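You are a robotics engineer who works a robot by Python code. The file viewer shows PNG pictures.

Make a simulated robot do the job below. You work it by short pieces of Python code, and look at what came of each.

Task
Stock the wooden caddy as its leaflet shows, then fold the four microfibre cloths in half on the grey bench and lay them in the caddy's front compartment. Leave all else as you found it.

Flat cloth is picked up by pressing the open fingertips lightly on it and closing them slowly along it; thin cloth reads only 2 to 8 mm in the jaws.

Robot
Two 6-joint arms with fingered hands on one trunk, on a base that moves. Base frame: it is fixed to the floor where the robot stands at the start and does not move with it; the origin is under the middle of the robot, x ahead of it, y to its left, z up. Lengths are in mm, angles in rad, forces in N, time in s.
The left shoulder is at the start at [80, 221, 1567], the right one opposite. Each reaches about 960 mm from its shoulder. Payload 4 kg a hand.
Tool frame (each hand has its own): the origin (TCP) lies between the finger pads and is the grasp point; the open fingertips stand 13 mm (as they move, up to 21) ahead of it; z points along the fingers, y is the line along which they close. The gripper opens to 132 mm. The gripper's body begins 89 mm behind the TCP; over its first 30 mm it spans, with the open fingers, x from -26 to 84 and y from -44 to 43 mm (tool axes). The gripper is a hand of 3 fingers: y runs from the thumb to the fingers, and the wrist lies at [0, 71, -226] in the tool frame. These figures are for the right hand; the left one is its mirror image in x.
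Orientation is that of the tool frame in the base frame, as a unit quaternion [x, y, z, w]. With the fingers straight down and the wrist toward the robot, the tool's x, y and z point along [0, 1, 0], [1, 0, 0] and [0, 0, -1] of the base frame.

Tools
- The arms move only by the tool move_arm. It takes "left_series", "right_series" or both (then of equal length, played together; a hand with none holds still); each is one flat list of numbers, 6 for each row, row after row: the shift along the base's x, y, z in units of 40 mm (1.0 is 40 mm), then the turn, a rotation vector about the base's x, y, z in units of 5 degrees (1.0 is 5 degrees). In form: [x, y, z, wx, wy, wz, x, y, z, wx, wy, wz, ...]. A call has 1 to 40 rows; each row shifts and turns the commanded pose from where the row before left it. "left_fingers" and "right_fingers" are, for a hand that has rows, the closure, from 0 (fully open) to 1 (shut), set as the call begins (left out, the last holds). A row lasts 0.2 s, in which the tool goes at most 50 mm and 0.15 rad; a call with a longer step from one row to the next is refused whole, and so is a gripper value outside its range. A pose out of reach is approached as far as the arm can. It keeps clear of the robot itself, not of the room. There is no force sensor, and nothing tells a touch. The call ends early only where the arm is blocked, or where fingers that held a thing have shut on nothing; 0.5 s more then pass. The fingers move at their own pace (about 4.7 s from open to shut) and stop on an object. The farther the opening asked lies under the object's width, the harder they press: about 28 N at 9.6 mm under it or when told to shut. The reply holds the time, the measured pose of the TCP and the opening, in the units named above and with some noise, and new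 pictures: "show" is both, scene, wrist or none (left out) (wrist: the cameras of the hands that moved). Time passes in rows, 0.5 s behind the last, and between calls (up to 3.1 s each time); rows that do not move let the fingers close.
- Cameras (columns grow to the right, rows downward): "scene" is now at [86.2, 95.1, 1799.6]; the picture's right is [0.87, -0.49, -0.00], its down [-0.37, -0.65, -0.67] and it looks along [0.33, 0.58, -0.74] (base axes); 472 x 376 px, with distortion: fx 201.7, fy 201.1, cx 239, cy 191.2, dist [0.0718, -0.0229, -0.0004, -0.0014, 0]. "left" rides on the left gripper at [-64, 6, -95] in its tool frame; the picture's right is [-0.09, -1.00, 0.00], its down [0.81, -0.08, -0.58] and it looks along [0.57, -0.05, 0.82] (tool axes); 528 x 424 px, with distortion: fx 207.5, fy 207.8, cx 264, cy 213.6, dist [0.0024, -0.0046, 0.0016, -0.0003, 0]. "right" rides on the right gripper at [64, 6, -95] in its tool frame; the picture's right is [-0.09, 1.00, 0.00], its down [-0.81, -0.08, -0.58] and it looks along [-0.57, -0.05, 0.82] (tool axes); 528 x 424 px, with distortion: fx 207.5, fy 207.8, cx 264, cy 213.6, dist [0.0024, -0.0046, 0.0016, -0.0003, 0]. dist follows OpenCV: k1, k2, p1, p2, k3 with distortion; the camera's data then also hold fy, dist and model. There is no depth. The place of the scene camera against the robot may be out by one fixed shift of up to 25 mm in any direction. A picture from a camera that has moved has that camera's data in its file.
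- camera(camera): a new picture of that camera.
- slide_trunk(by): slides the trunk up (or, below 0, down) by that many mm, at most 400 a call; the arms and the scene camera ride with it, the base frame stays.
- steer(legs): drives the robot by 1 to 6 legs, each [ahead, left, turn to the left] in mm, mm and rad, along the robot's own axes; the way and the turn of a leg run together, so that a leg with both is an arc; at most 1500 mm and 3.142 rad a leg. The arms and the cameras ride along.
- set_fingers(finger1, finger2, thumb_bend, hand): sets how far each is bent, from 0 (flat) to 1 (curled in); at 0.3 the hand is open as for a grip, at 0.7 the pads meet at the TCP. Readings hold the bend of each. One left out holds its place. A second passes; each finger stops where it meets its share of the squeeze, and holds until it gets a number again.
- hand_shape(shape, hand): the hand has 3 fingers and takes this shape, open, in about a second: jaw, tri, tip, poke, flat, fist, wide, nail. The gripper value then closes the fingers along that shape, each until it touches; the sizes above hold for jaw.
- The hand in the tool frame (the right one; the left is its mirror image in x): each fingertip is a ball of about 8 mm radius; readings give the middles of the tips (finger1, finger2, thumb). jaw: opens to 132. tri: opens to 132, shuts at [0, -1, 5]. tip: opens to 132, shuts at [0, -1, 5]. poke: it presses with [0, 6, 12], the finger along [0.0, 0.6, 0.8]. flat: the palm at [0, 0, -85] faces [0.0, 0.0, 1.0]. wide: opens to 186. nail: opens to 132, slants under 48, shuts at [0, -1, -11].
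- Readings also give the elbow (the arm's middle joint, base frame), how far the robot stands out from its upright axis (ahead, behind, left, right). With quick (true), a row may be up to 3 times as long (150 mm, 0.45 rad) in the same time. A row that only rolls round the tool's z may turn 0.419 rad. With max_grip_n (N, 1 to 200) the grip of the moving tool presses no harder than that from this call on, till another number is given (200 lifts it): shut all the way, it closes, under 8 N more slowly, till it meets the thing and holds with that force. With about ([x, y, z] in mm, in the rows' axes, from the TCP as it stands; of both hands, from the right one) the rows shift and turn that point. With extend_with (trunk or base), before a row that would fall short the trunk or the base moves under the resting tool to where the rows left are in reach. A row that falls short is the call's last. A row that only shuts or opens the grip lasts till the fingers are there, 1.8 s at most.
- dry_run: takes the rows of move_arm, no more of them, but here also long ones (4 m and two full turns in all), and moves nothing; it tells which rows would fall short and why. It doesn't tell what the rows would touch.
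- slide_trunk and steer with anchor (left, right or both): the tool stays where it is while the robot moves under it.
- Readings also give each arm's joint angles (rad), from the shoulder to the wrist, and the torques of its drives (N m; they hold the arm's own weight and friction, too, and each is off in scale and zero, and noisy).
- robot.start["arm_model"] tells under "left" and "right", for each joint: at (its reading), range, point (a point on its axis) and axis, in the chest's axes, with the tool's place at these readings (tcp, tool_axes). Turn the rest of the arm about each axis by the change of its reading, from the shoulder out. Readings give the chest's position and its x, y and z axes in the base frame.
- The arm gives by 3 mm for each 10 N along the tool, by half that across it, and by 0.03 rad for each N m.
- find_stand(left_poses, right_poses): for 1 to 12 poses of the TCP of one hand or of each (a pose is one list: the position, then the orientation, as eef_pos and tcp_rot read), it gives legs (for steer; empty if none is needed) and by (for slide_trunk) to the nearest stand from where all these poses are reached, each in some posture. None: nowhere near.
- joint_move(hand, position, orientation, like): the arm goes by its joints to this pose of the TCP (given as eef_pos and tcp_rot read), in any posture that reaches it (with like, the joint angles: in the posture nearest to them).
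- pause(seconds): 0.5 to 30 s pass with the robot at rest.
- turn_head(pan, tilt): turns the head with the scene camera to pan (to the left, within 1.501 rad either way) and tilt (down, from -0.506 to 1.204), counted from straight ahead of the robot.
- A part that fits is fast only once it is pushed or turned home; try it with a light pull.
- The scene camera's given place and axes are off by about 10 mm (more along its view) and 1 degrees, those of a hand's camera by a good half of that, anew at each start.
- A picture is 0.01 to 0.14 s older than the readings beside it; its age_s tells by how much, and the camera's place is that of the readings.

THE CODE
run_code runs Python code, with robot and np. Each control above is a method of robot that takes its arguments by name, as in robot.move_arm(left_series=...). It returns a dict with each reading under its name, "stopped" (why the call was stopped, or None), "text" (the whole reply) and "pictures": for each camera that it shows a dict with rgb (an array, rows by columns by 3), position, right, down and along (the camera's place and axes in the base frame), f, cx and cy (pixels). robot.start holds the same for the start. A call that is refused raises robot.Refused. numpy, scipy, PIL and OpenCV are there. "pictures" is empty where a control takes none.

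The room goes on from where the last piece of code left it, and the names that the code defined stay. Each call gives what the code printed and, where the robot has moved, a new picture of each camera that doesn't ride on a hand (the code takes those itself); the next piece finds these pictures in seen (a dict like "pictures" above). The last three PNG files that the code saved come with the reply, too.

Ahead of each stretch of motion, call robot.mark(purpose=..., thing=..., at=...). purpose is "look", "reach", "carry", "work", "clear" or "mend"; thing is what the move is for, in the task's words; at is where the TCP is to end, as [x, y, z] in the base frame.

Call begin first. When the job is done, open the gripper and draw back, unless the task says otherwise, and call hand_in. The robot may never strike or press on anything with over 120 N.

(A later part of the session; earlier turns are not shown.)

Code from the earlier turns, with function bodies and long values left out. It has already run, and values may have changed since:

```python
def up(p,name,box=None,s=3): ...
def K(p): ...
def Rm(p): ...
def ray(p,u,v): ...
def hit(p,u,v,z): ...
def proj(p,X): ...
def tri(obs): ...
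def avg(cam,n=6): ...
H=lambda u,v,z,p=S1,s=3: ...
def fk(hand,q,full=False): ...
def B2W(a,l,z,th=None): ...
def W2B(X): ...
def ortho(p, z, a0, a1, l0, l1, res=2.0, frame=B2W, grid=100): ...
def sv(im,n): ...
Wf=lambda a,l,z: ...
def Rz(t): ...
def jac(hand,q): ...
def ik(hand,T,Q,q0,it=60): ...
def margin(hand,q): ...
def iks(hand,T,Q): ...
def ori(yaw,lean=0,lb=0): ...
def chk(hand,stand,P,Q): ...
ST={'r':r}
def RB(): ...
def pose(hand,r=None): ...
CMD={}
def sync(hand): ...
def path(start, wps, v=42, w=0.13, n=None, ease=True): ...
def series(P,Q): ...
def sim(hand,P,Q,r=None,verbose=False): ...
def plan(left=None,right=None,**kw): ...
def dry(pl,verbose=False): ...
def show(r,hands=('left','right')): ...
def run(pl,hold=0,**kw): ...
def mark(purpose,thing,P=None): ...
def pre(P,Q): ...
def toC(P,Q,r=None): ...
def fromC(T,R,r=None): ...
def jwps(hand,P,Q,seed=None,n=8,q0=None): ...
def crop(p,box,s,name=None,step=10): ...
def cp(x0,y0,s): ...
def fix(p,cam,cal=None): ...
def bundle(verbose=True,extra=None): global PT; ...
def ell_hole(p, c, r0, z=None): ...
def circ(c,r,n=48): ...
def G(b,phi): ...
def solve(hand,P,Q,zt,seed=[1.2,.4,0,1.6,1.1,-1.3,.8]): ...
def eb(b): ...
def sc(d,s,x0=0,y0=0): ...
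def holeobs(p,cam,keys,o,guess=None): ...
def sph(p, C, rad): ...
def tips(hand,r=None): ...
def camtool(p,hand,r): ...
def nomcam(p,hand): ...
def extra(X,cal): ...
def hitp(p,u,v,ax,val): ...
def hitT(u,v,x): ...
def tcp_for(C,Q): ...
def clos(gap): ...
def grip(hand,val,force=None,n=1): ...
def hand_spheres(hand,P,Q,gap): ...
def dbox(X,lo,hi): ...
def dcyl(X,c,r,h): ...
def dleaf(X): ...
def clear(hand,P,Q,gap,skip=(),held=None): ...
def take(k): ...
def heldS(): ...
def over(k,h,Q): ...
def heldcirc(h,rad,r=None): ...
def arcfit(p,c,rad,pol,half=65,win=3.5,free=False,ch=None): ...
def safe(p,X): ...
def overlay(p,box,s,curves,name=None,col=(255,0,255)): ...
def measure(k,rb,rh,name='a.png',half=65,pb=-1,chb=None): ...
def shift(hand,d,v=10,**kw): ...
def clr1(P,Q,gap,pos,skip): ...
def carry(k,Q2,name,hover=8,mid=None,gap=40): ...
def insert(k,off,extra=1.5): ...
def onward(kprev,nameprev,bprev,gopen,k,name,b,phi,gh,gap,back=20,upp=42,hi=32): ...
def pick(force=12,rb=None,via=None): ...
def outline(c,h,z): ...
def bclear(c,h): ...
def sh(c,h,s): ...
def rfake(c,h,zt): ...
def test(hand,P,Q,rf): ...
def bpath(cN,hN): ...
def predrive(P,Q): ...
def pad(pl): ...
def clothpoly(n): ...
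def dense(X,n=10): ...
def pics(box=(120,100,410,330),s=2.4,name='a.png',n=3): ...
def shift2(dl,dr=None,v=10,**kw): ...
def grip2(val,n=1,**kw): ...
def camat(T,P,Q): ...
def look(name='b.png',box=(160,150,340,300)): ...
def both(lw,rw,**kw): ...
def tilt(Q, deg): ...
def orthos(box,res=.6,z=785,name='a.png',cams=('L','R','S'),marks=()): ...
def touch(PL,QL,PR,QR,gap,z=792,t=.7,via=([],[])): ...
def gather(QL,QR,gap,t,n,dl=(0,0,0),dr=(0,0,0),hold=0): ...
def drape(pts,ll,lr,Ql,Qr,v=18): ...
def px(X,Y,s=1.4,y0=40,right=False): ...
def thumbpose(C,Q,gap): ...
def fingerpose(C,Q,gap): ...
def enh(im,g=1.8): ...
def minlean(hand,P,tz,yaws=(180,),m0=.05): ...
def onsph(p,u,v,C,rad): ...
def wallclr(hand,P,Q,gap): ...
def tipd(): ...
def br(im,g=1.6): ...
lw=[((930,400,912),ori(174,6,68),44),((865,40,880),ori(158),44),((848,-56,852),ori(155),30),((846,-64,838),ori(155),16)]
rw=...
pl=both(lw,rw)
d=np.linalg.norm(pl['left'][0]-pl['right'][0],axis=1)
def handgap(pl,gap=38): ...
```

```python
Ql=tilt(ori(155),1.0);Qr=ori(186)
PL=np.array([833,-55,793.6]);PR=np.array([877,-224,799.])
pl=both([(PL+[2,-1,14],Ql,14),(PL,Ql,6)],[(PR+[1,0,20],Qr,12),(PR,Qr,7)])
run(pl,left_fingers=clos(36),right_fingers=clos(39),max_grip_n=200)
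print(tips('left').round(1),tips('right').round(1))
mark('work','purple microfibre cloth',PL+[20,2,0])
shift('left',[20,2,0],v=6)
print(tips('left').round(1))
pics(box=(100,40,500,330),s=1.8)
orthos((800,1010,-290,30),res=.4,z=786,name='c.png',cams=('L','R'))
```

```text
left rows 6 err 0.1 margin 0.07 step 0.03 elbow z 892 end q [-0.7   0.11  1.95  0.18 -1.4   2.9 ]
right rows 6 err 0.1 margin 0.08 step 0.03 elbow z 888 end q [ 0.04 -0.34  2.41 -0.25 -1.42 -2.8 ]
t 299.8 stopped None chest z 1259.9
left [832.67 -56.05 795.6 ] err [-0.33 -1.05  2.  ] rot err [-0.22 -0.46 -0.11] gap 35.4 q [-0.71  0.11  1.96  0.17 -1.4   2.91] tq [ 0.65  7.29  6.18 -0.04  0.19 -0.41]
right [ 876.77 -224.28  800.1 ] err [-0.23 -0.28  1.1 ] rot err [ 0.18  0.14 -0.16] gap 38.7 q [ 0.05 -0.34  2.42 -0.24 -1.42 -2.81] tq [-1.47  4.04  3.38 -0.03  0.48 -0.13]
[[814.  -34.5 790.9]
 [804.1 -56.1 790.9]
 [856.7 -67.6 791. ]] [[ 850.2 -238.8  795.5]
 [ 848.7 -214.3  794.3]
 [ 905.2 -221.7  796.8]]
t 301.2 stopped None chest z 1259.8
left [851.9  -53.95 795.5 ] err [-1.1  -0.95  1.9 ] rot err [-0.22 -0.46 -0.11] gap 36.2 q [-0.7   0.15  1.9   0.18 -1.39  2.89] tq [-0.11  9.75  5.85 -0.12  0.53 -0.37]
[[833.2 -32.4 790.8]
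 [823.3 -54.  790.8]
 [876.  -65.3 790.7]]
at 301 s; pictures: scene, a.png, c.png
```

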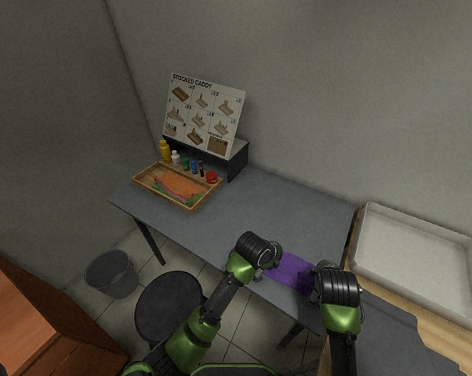

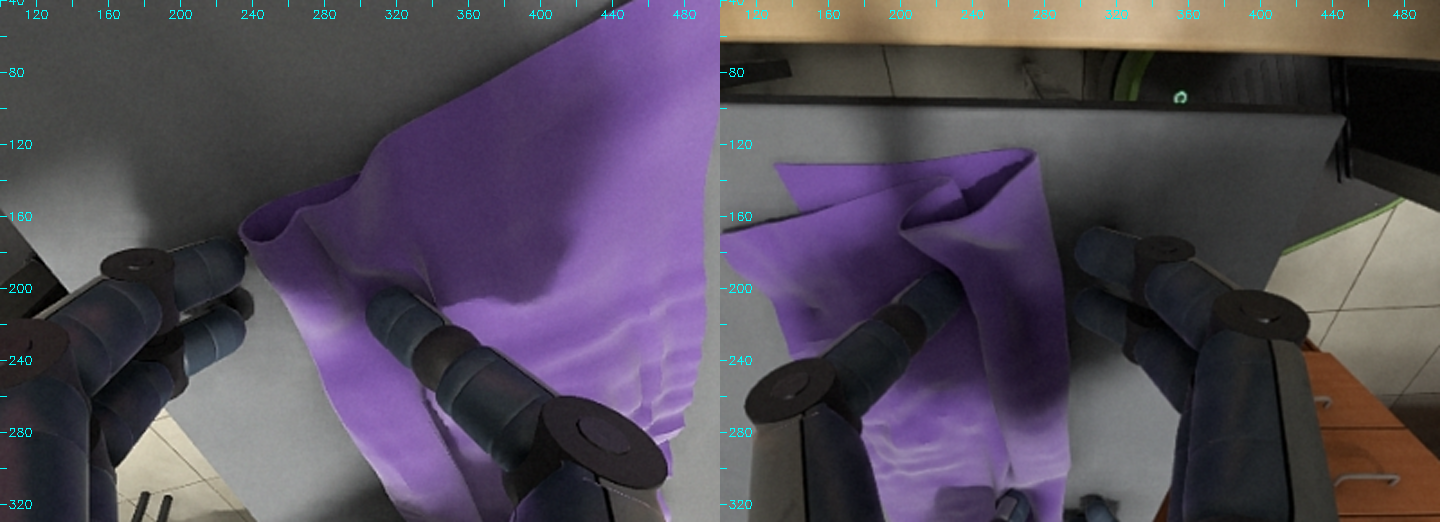

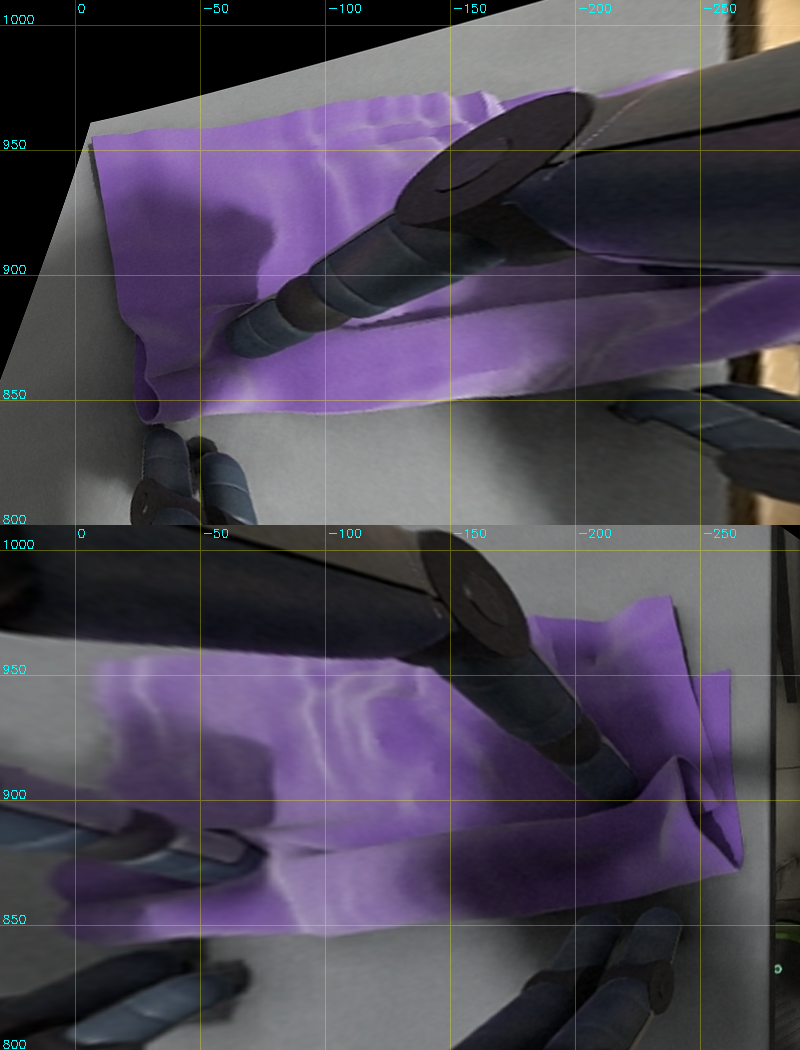

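```python
pl=plan(left=[(CMD['left'][0]+[12,-5,0],CMD['left'][1],2.2)],right=[(CMD['right'][0]+[3,0,0],CMD['right'][1],.5)],ease=False)
print(len(pl['left'][0]))
mark('reach','purple microfibre cloth',pl['left'][0][-1])
run(pl,hold=3,left_fingers=1.0,right_fingers=1.0,max_grip_n=200)
tipd();print(tips('left').round(1),tips('right').round(1))
pics()
```

```text
7
t 303.6 stopped None chest z 1259.8
left [864.49 -59.09 794.9 ] err [-0.51 -1.09  1.3 ] rot err [-0.16 -0.31 -0.11] gap 0.3 q [-0.7   0.19  1.86  0.17 -1.38  2.9 ] tq [ 0.49  9.53  6.31 -0.1   0.14 -0.4 ]
right [ 879.81 -223.31  800.1 ] err [-0.19  0.69  1.1 ] rot err [ 0.18  0.14 -0.  ] gap 0.0 q [ 0.06 -0.34  2.41 -0.24 -1.42 -2.81] tq [-0.72  3.25  2.89 -0.33  0.48 -0.12]
left [[-12.0, 2.6, 3.2], [12.2, 2.8, 4.2], [-0.4, -9.9, 2.7]] [17.1 18. ]
right [[11.4, 4.5, 6.6], [-12.1, 4.2, 6.3], [0.3, -5.4, 3.3]] [15.2 16. ]
[[867.2 -47.1 791.7]
 [856.7 -68.9 790.7]
 [873.6 -62.9 792.1]] [[ 876.5 -235.1  793.5]
 [ 874.3 -211.7  793.9]
 [ 885.2 -223.   796.8]]
at 304 s; pictures: scene, a.png
```

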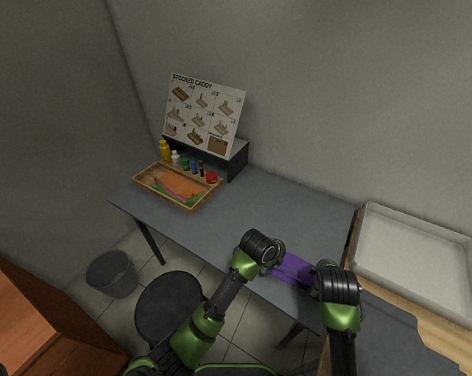

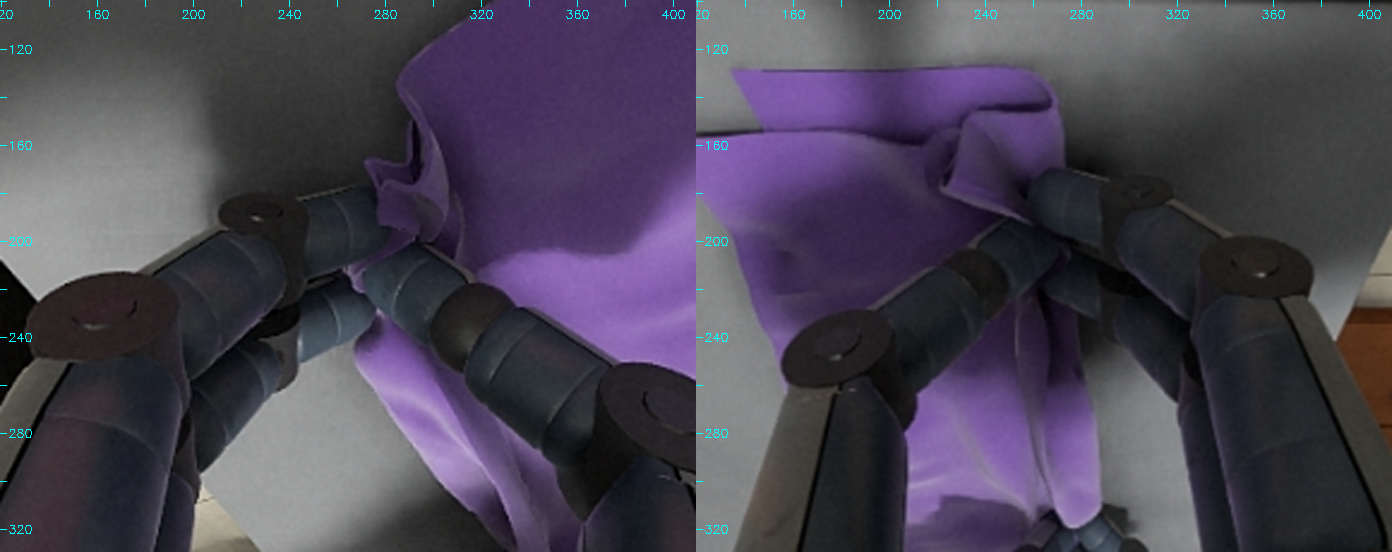

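```python
Ql=ori(155);Qr=ori(186)
pl=both([((869,-59,812),Ql,7),((886,-57,852),Ql,10)],[((883,-222,814),Qr,7),((898,-219,852),Qr,10)])
mark('carry','purple microfibre cloth',(958,565,845))
run(pl); tipd()
pics(box=(120,60,410,360),s=2.4)
orthos((830,1010,-290,30),res=.4,z=785,name='c.png',cams=('L','R'))
```

```text
left rows 9 err 0.1 margin 0.10 step 0.02 elbow z 900 end q [-0.68  0.3   1.88  0.19 -1.5   2.9 ]
right rows 9 err 0.1 margin 0.10 step 0.03 elbow z 884 end q [ 0.06 -0.19  2.47 -0.24 -1.61 -2.86]
t 306.1 stopped None chest z 1259.8
left [885.84 -57.9  851.9 ] err [-0.16 -0.9  -0.1 ] rot err [ 0.    0.   -0.11] gap 0.2 q [-0.69  0.29  1.89  0.18 -1.51  2.91] tq [ 0.31 11.83  7.59  0.17  0.29 -0.34]
right [ 897.95 -219.2   852.8 ] err [-0.05 -0.2   0.8 ] rot err [ 0.25  0.04 -0.  ] gap 0.0 q [ 0.07 -0.2   2.48 -0.23 -1.61 -2.87] tq [-1.63  6.58  2.48 -0.04  0.41  0.09]
left [[-12.0, 2.6, 3.2], [12.2, 2.8, 4.2], [-0.4, -9.9, 2.7]] [17.1 18. ]
right [[11.4, 4.5, 6.6], [-12.1, 4.2, 6.3], [0.0, -4.6, 4.0]] [14.8 15.1]
at 306 s; pictures: scene, a.png, c.png
```

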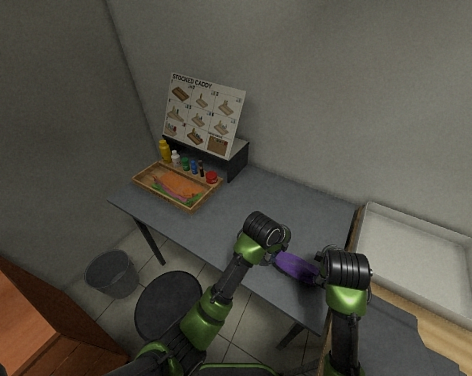

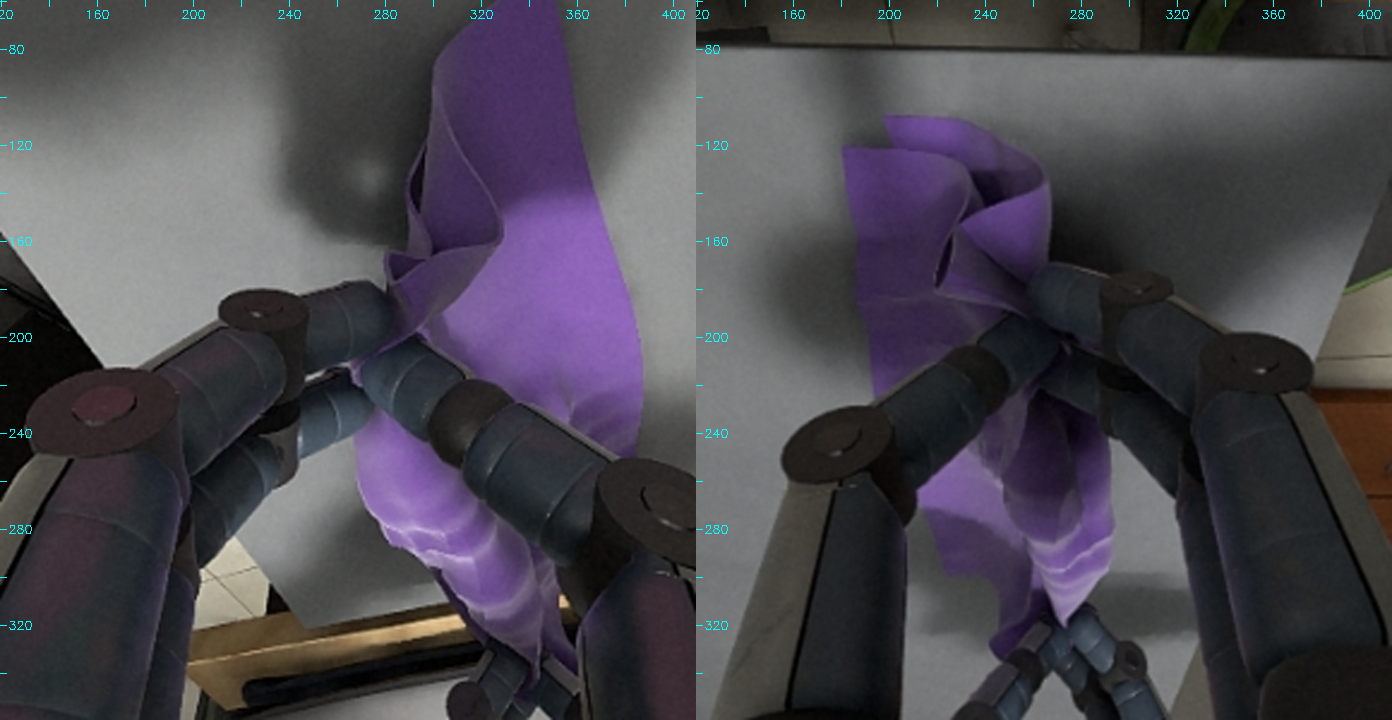

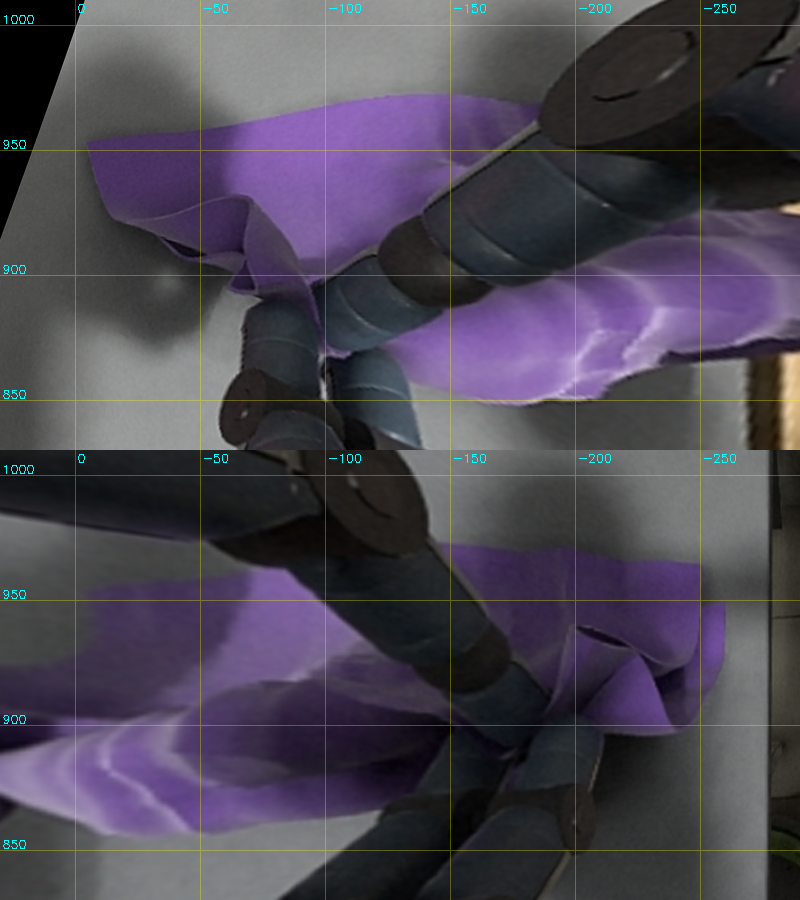

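```python
lw=[((925,-40,905),ori(155),13),((958,10,948),ori(160),18),((985,90,966),ori(166,2,48),26)]
rw=[((932,-202,905),ori(183,2,0),13),((960,-152,948),ori(180,3,30),18),((985,-72,966),ori(180,5,72),26)]
pl=both(lw,rw)
for h in pl: clear(h,*pl[h],4)
d=np.linalg.norm(pl['left'][0]-pl['right'][0],axis=1);print(d.round())
run(pl); tipd()
look('b.png',(200,160,360,290))
```

```text
left rows 14 err 0.2 margin 0.10 step 0.04 elbow z 913 end q [-0.42  0.66  1.66  0.22 -1.63  2.86]
right rows 14 err 0.1 margin 0.09 step 0.06 elbow z 883 end q [-0.15  0.38  2.18 -0.41 -1.89 -2.68]
{}
{'wood': (27, 7, 'arm')}
[162. 162. 162. 162. 162. 162. 162. 161. 161. 161. 161. 161. 161. 162. 162.]
t 309.4 stopped None chest z 1259.8
left [984.59  88.79 965.9 ] err [-0.41 -1.21 -0.1 ] rot err [-0.06 -0.26 -0.09] gap 0.2 q [-0.43  0.65  1.68  0.21 -1.63  2.86] tq [ 0.42 18.    6.34  0.06  0.48 -0.35]
right [985.31 -72.13 967.  ] err [ 0.31 -0.13  1.  ] rot err [ 0.03 -0.11 -0.05] gap 0.0 q [-0.15  0.37  2.2  -0.41 -1.9  -2.69] tq [-1.33 17.52  2.03  0.13  0.56  0.06]
left [[-12.0, 2.6, 3.2], [12.2, 2.8, 4.2], [-0.4, -9.9, 2.7]] [17.1 18. ]
right [[11.4, 4.5, 6.6], [-12.1, 4.2, 6.3], [0.0, -4.6, 4.0]] [14.8 15.1]
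at 310 s; pictures: scene, a.png, b.png
```

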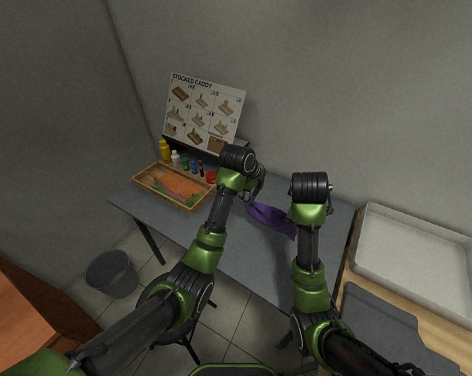

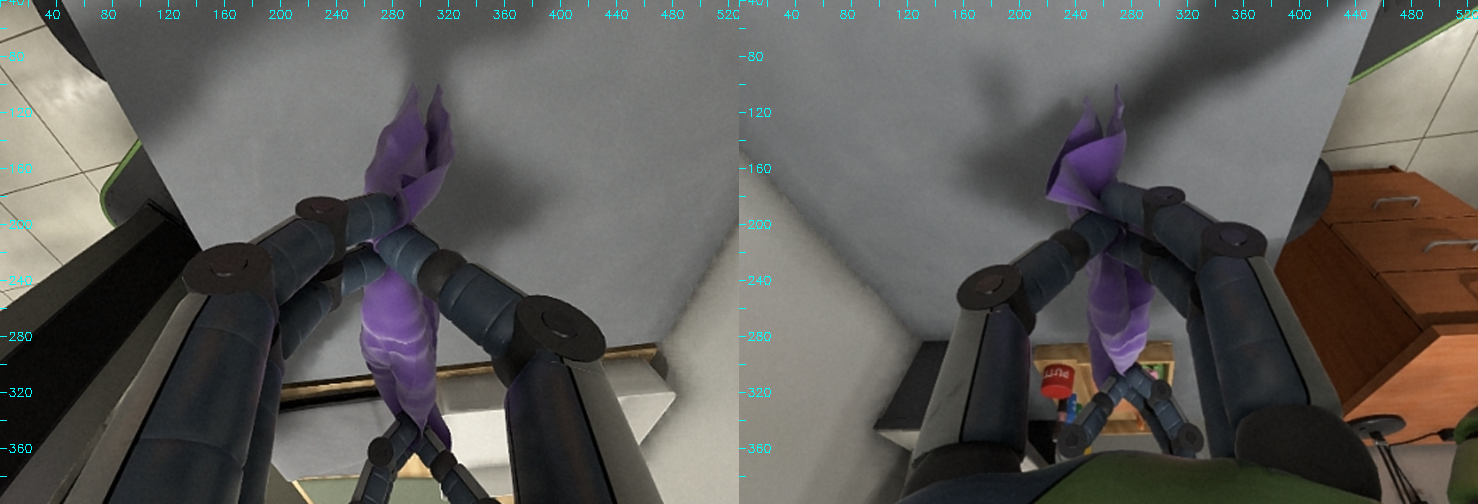

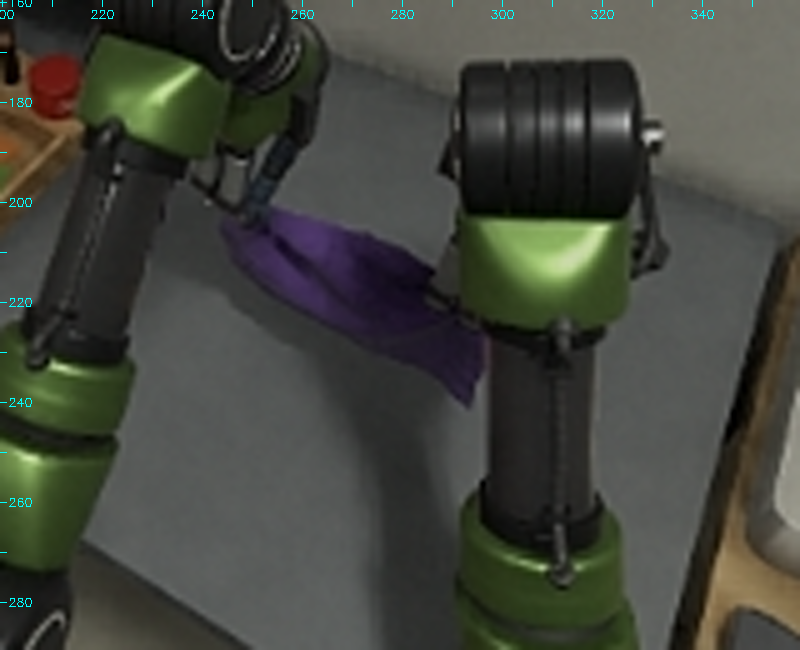

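```python
QLh=ori(180,29,48);QRh=ori(180,36,72)
lw=[((1020,270,974),ori(174,9,48),38),((1040,460,974),ori(180,22,48),38),((1050,543,962),QLh,26)]
rw=[((1021,109,974),ori(180,13,72),38),((1043,300,974),ori(180,29,72),38),((1057,384,962),QRh,26)]
pl=both(lw,rw)
for h in pl: clear(h,*pl[h],4)
d=np.linalg.norm(pl['left'][0]-pl['right'][0],axis=1);print(d.round())
run(pl); tipd()
look('b.png',(110,120,290,270))
```

```text
left rows 15 err 0.0 margin 0.14 step 0.09 elbow z 986 end q [ 0.14  1.02  0.78  0.51 -0.81  2.16]
right rows 15 err 0.1 margin 0.11 step 0.15 elbow z 924 end q [-0.52  1.08  0.65 -0.67 -0.89 -1.66]
{}
{}
[162. 162. 162. 161. 161. 161. 160. 160. 160. 159. 159. 159. 159. 159. 159. 159.]
t 314.1 stopped None chest z 1259.8
left [1049.53  541.75  962.1 ] err [-0.47 -1.25  0.1 ] rot err [ 0.13 -0.28 -0.18] gap 0.0 q [ 0.14  0.99  0.85  0.5  -0.84  2.18] tq [-0.1  23.02  8.5   0.1   0.65 -0.4 ]
right [1056.64  386.01  962.2 ] err [-0.36  2.01  0.2 ] rot err [-0.22  0.02 -0.02] gap 0.0 q [-0.52  1.05  0.71 -0.65 -0.91 -1.68] tq [-0.51 33.17  4.04 -0.16  0.52 -0.02]
left [[-12.0, 2.6, 3.2], [12.2, 2.8, 4.2], [-0.4, -9.9, 2.7]] [17.1 18. ]
right [[11.3, 5.7, 6.0], [-12.0, 2.6, 5.6], [0.0, -4.6, 4.0]] [15.4 14.1]
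at 314 s; pictures: scene, a.png, b.png
```

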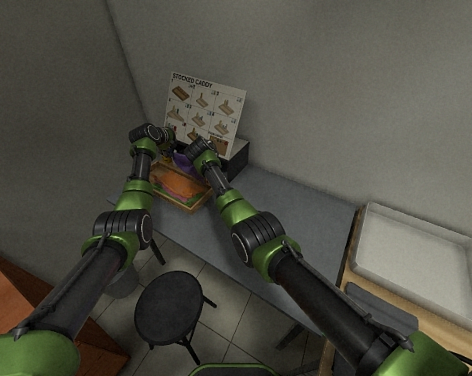

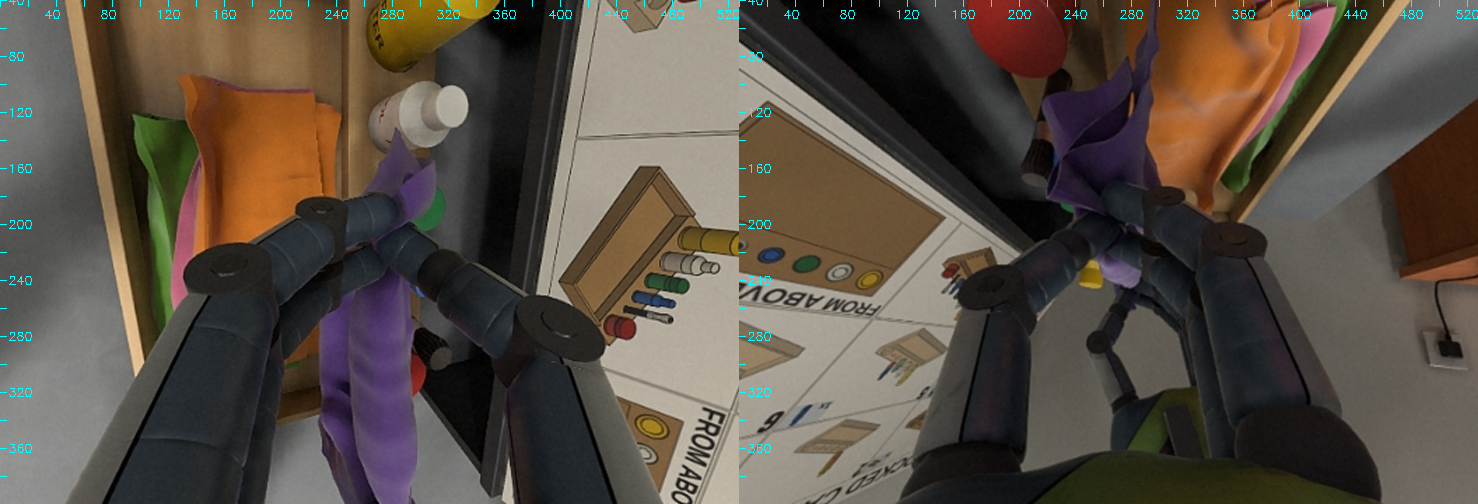

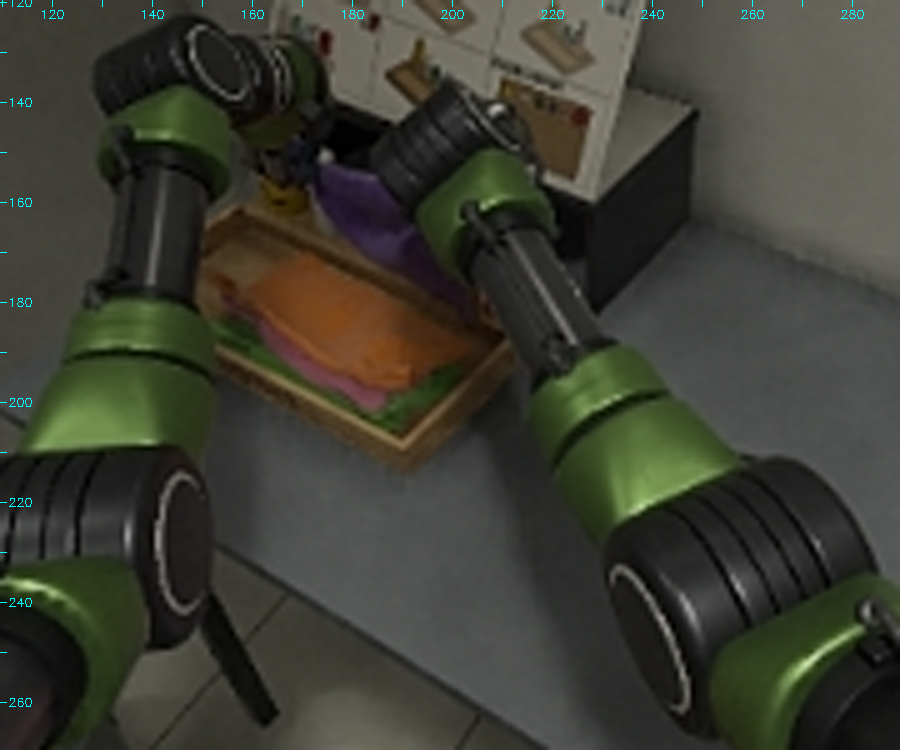

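```python
L=fix(ST['L'],'left');R=fix(ST['R'],'right')
print('R',[onsph(R,*uv,(1057,388,957),r) for uv in[(293,38),(280,82)] for r in(105,120)]);print('L',[onsph(L,283,132,(1055,545,957),r) for r in(100,115)])
QLe=ori(180,21,68);QRe=ori(180,39,84)
lw=[((1048,540,945),QLh,14),((1042,544,925),QLh,13),((1026,554,900),ori(180,28,50),14),((1000,558,872),ori(180,25,55),16),((976,558,852),ori(180,23,62),13),((960,558,843),QLe,9)]
rw=[((1066,380,945),ori(180,38,72),14),((1064,384,925),ori(180,40,72),13),((1040,395,900),ori(180,41,74),14),((1005,399,872),ori(180,41,76),16),((976,399,852),ori(180,40,80),13),((958,399,844),QRe,9)]
pl=both(lw,rw)
for h in pl: clear(h,*pl[h],10)
d=np.linalg.norm(pl['left'][0]-pl['right'][0],axis=1);print(d.round())
assert d.max()<165
run(pl); tipd()
look('b.png',(110,120,290,270))
orthos((890,1130,320,730),res=.5,z=808,name='c.png',cams=('L',))
```

```text
R [array([1049.,  360.,  856.]), array([1050.,  370.,  838.]), array([1060.,  394.,  852.]), array([1062.,  405.,  838.])]
L [array([1095.,  594.,  880.]), array([1102.,  597.,  865.])]
left rows 15 err 0.2 margin 0.71 step 0.05 elbow z 1044 end q [ 0.21  0.86  0.82  0.44 -0.89  2.13]
right rows 15 err 0.2 margin 0.57 step 0.05 elbow z 1048 end q [-0.61  0.87  0.71 -0.67 -0.8  -1.46]
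{'wallF': (18, 15, 'finger')}
{'wallF': (15, 15, 'finger')}
[159. 160. 161. 161. 161. 160. 159. 159. 159. 159. 159. 159. 159. 159. 159. 159.]
t 318.4 stopped None chest z 1259.8
left [959.79 556.54 843.  ] err [-0.21 -1.46  0.  ] rot err [-0.14 -0.4  -0.01] gap 0.0 q [ 0.21  0.84  0.87  0.43 -0.9   2.15] tq [ 0.89 21.75  8.2   0.03  0.7  -0.53]
right [958.   398.89 845.  ] err [ 0.   -0.11  1.  ] rot err [ 0.04 -0.33 -0.14] gap 0.0 q [-0.61  0.85  0.76 -0.67 -0.82 -1.47] tq [-0.66 30.85  3.73 -0.21  0.2  -0.08]
left [[-12.0, 2.6, 3.2], [12.2, 2.8, 4.2], [0.4, -7.9, 1.8]] [16.3 16.1]
right [[11.3, 5.7, 6.0], [-12.0, 2.6, 5.6], [0.0, -4.6, 4.0]] [15.4 14.1]
at 318 s; pictures: scene, a.png, b.png, c.png
```

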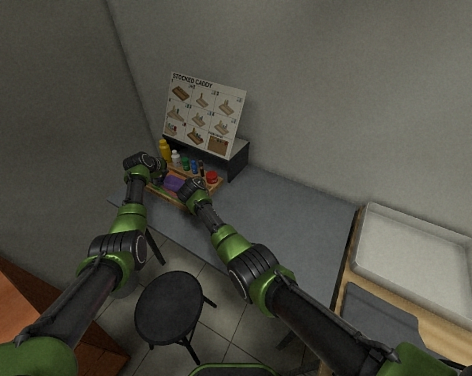

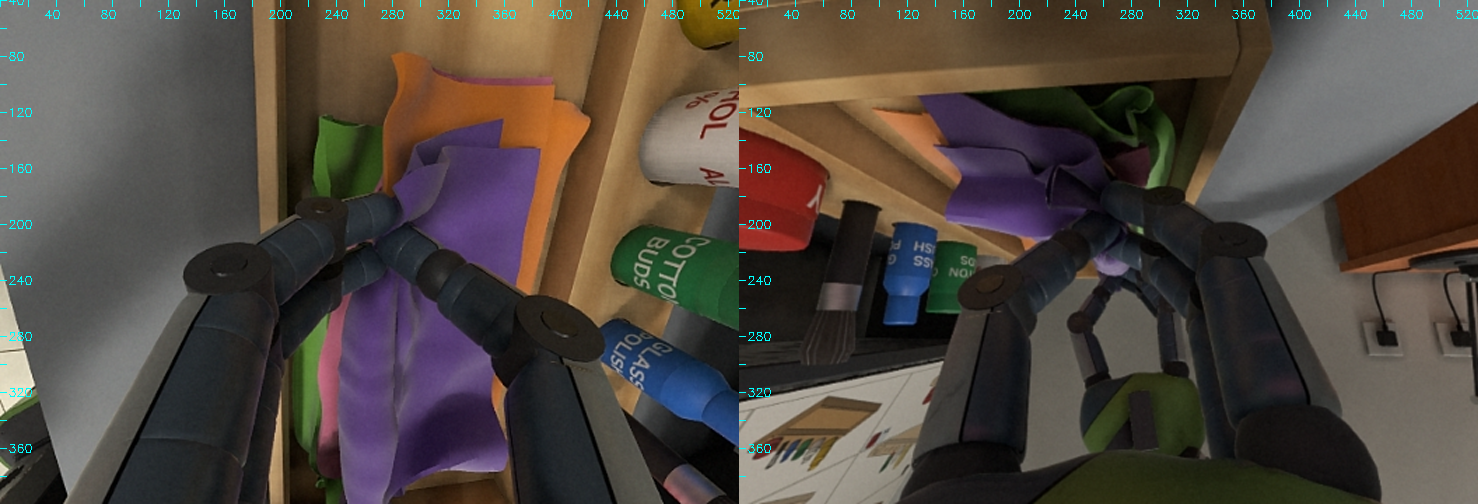

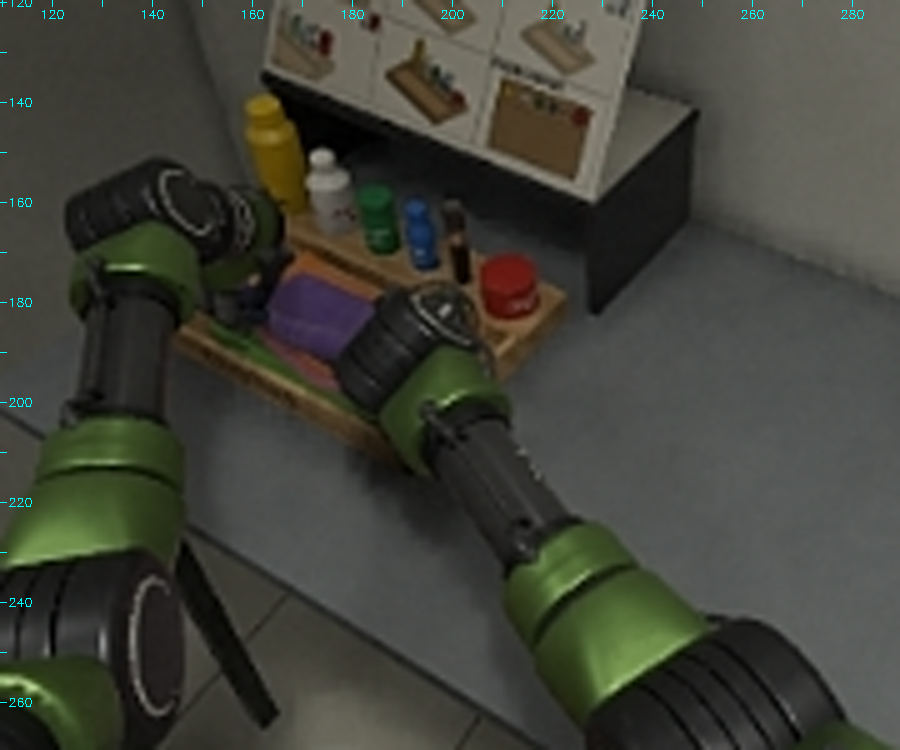

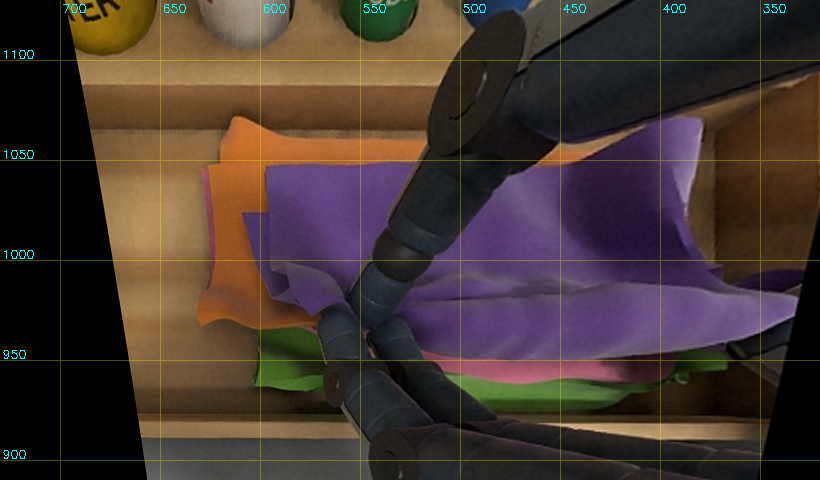

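```python
pl=both([((960,559,843),QLe,.5),((963,585,842),ori(180,25,68),6)],[((954,399,850),QRe,4),((940,381,878),ori(180,34,86),14),((934,336,910),ori(180,25,86),26)])
for h in pl: clear(h,*pl[h],24)
print(np.round(pl['left'][0]).tolist(),np.round(pl['right'][0]).tolist())
mark('clear','purple microfibre cloth',(934,336,910))
run(pl,right_fingers=clos(60))
look('b.png',(110,120,290,270))
orthos((890,1130,320,730),res=.5,z=808,name='c.png',cams=('L','R'))
```

```text
left rows 8 err 0.2 margin 0.68 step 0.05 elbow z 1044 end q [ 0.23  0.91  0.71  0.48 -0.78  2.03]
right rows 8 err 0.0 margin 0.67 step 0.12 elbow z 1029 end q [-0.62  0.81  1.12 -0.53 -1.28 -1.84]
{'wallF': (13, 7, 'finger')}
{'wallF': (11, 1, 'finger')}
[[960.0, 558.0, 843.0], [960.0, 558.0, 843.0], [960.0, 559.0, 843.0], [960.0, 559.0, 843.0], [960.0, 562.0, 843.0], [961.0, 567.0, 843.0], [962.0, 573.0, 842.0], [962.0, 581.0, 842.0], [963.0, 585.0, 842.0]] [[958.0, 399.0, 844.0], [957.0, 399.0, 845.0], [955.0, 399.0, 848.0], [952.0, 398.0, 854.0], [946.0, 392.0, 864.0], [941.0, 383.0, 876.0], [937.0, 370.0, 888.0], [935.0, 348.0, 902.0], [934.0, 336.0, 910.0]]
t 321.5 stopped None chest z 1259.8
left [962.79 584.03 841.4 ] err [-0.21 -0.97 -0.6 ] rot err [ 0.02 -0.29 -0.05] gap 0.0 q [ 0.22  0.88  0.76  0.47 -0.8   2.05] tq [-0.22 21.82  8.29  0.12  0.49 -0.39]
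right [933.49 334.97 911.3 ] err [-0.51 -1.03  1.3 ] rot err [-0.06 -0.15 -0.12] gap 59.8 q [-0.62  0.8   1.15 -0.53 -1.3  -1.84] tq [-0.78 31.07  3.22 -0.21  0.54 -0.03]
at 322 s; pictures: scene, a.png, b.png, c.png
```

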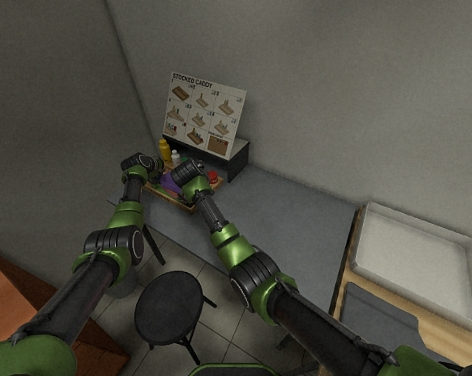

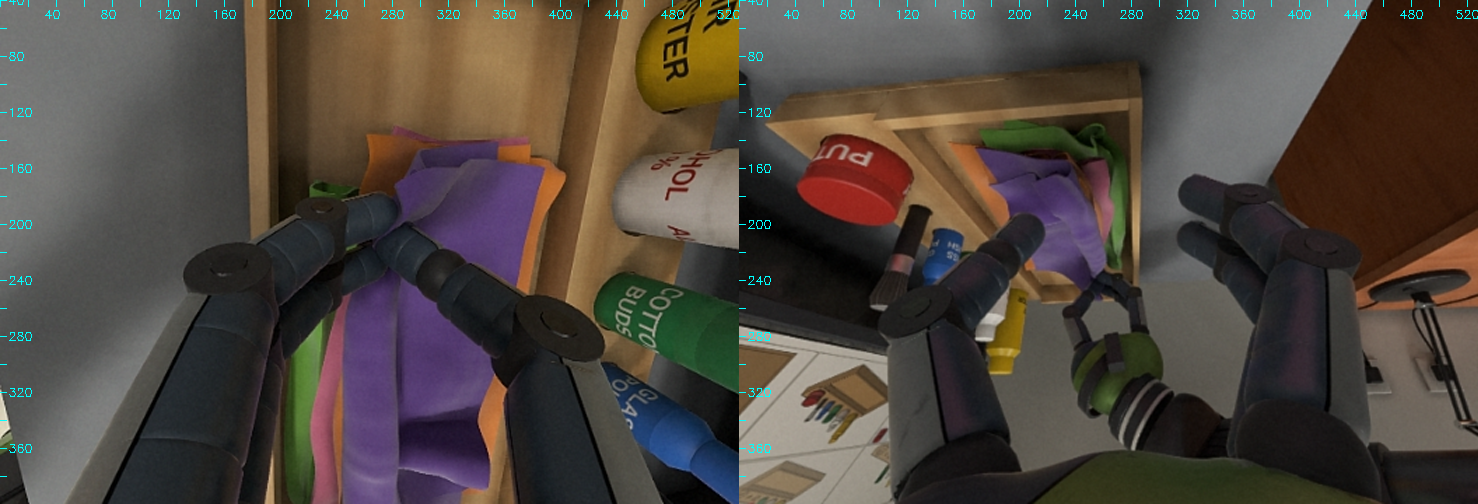

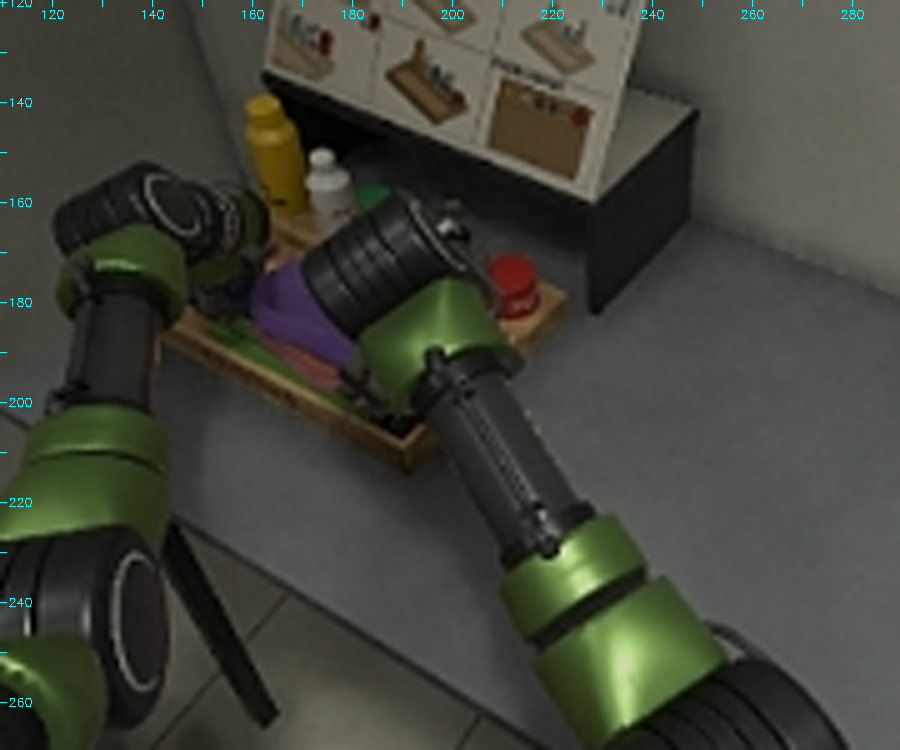

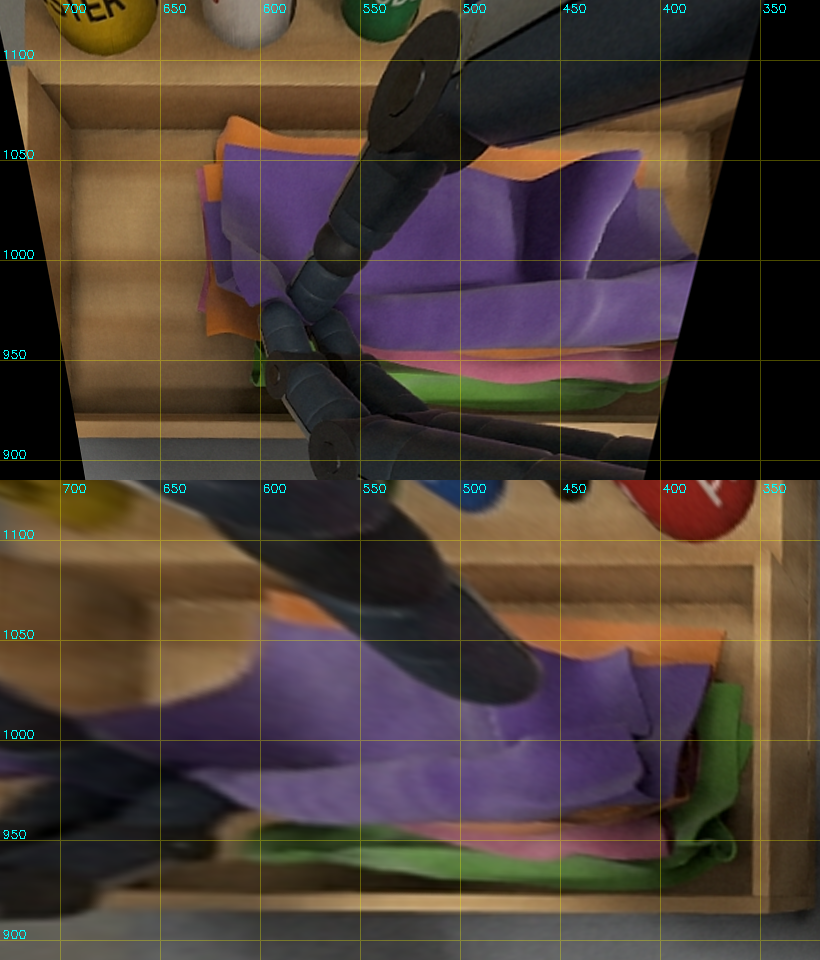

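```python
lw=[((957,585,846),ori(180,25,68),4),((946,583,856),ori(180,23,68),9),((945,565,878),ori(180,18,66),16),((985,500,892),ori(180,12,55),26),((1010,470,886),ori(180,10,45),20)]
rw=[((932,330,911),ori(180,25,86),1),((925,290,915),ori(180,19,86),10),((915,225,915),ori(180,12,86),16)]
pl=both(lw,rw)
for h in pl: clear(h,*pl[h],26)
print(handgap(pl,40))
mark('clear','purple microfibre cloth',(1010,470,886))
run(pl,left_fingers=clos(30))
look('b.png',(110,120,290,270))
orthos((890,1130,320,730),res=.5,z=810,name='c.png',cams=('L','R'))
```

```text
left rows 16 err 0.2 margin 0.63 step 0.05 elbow z 1046 end q [ 0.11  0.94  0.84  0.44 -1.06  2.38]
right rows 16 err 0.1 margin 0.39 step 0.05 elbow z 985 end q [-0.61  0.65  1.48 -0.56 -1.61 -2.1 ]
{'wallF': (11, 4, 'finger')}
{}
[124. 124. 125. 127. 132. 137. 144. 151. 155. 154. 151. 146. 142. 142. 145. 151. 155.]
t 326.7 stopped None chest z 1259.8
left [1009.53  468.52  886.  ] err [-0.47 -1.48  0.  ] rot err [ 0.11 -0.3  -0.15] gap 30.1 q [ 0.11  0.91  0.89  0.43 -1.08  2.39] tq [ 0.17 22.04  7.86  0.32  0.46 -0.35]
right [914.49 224.26 916.4 ] err [-0.51 -0.74  1.4 ] rot err [ 0.12 -0.01 -0.1 ] gap 59.8 q [-0.61  0.64  1.5  -0.56 -1.62 -2.1 ] tq [-1.47 27.4   2.62 -0.33  0.46 -0.02]
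at 327 s; pictures: scene, a.png, b.png, c.png
```

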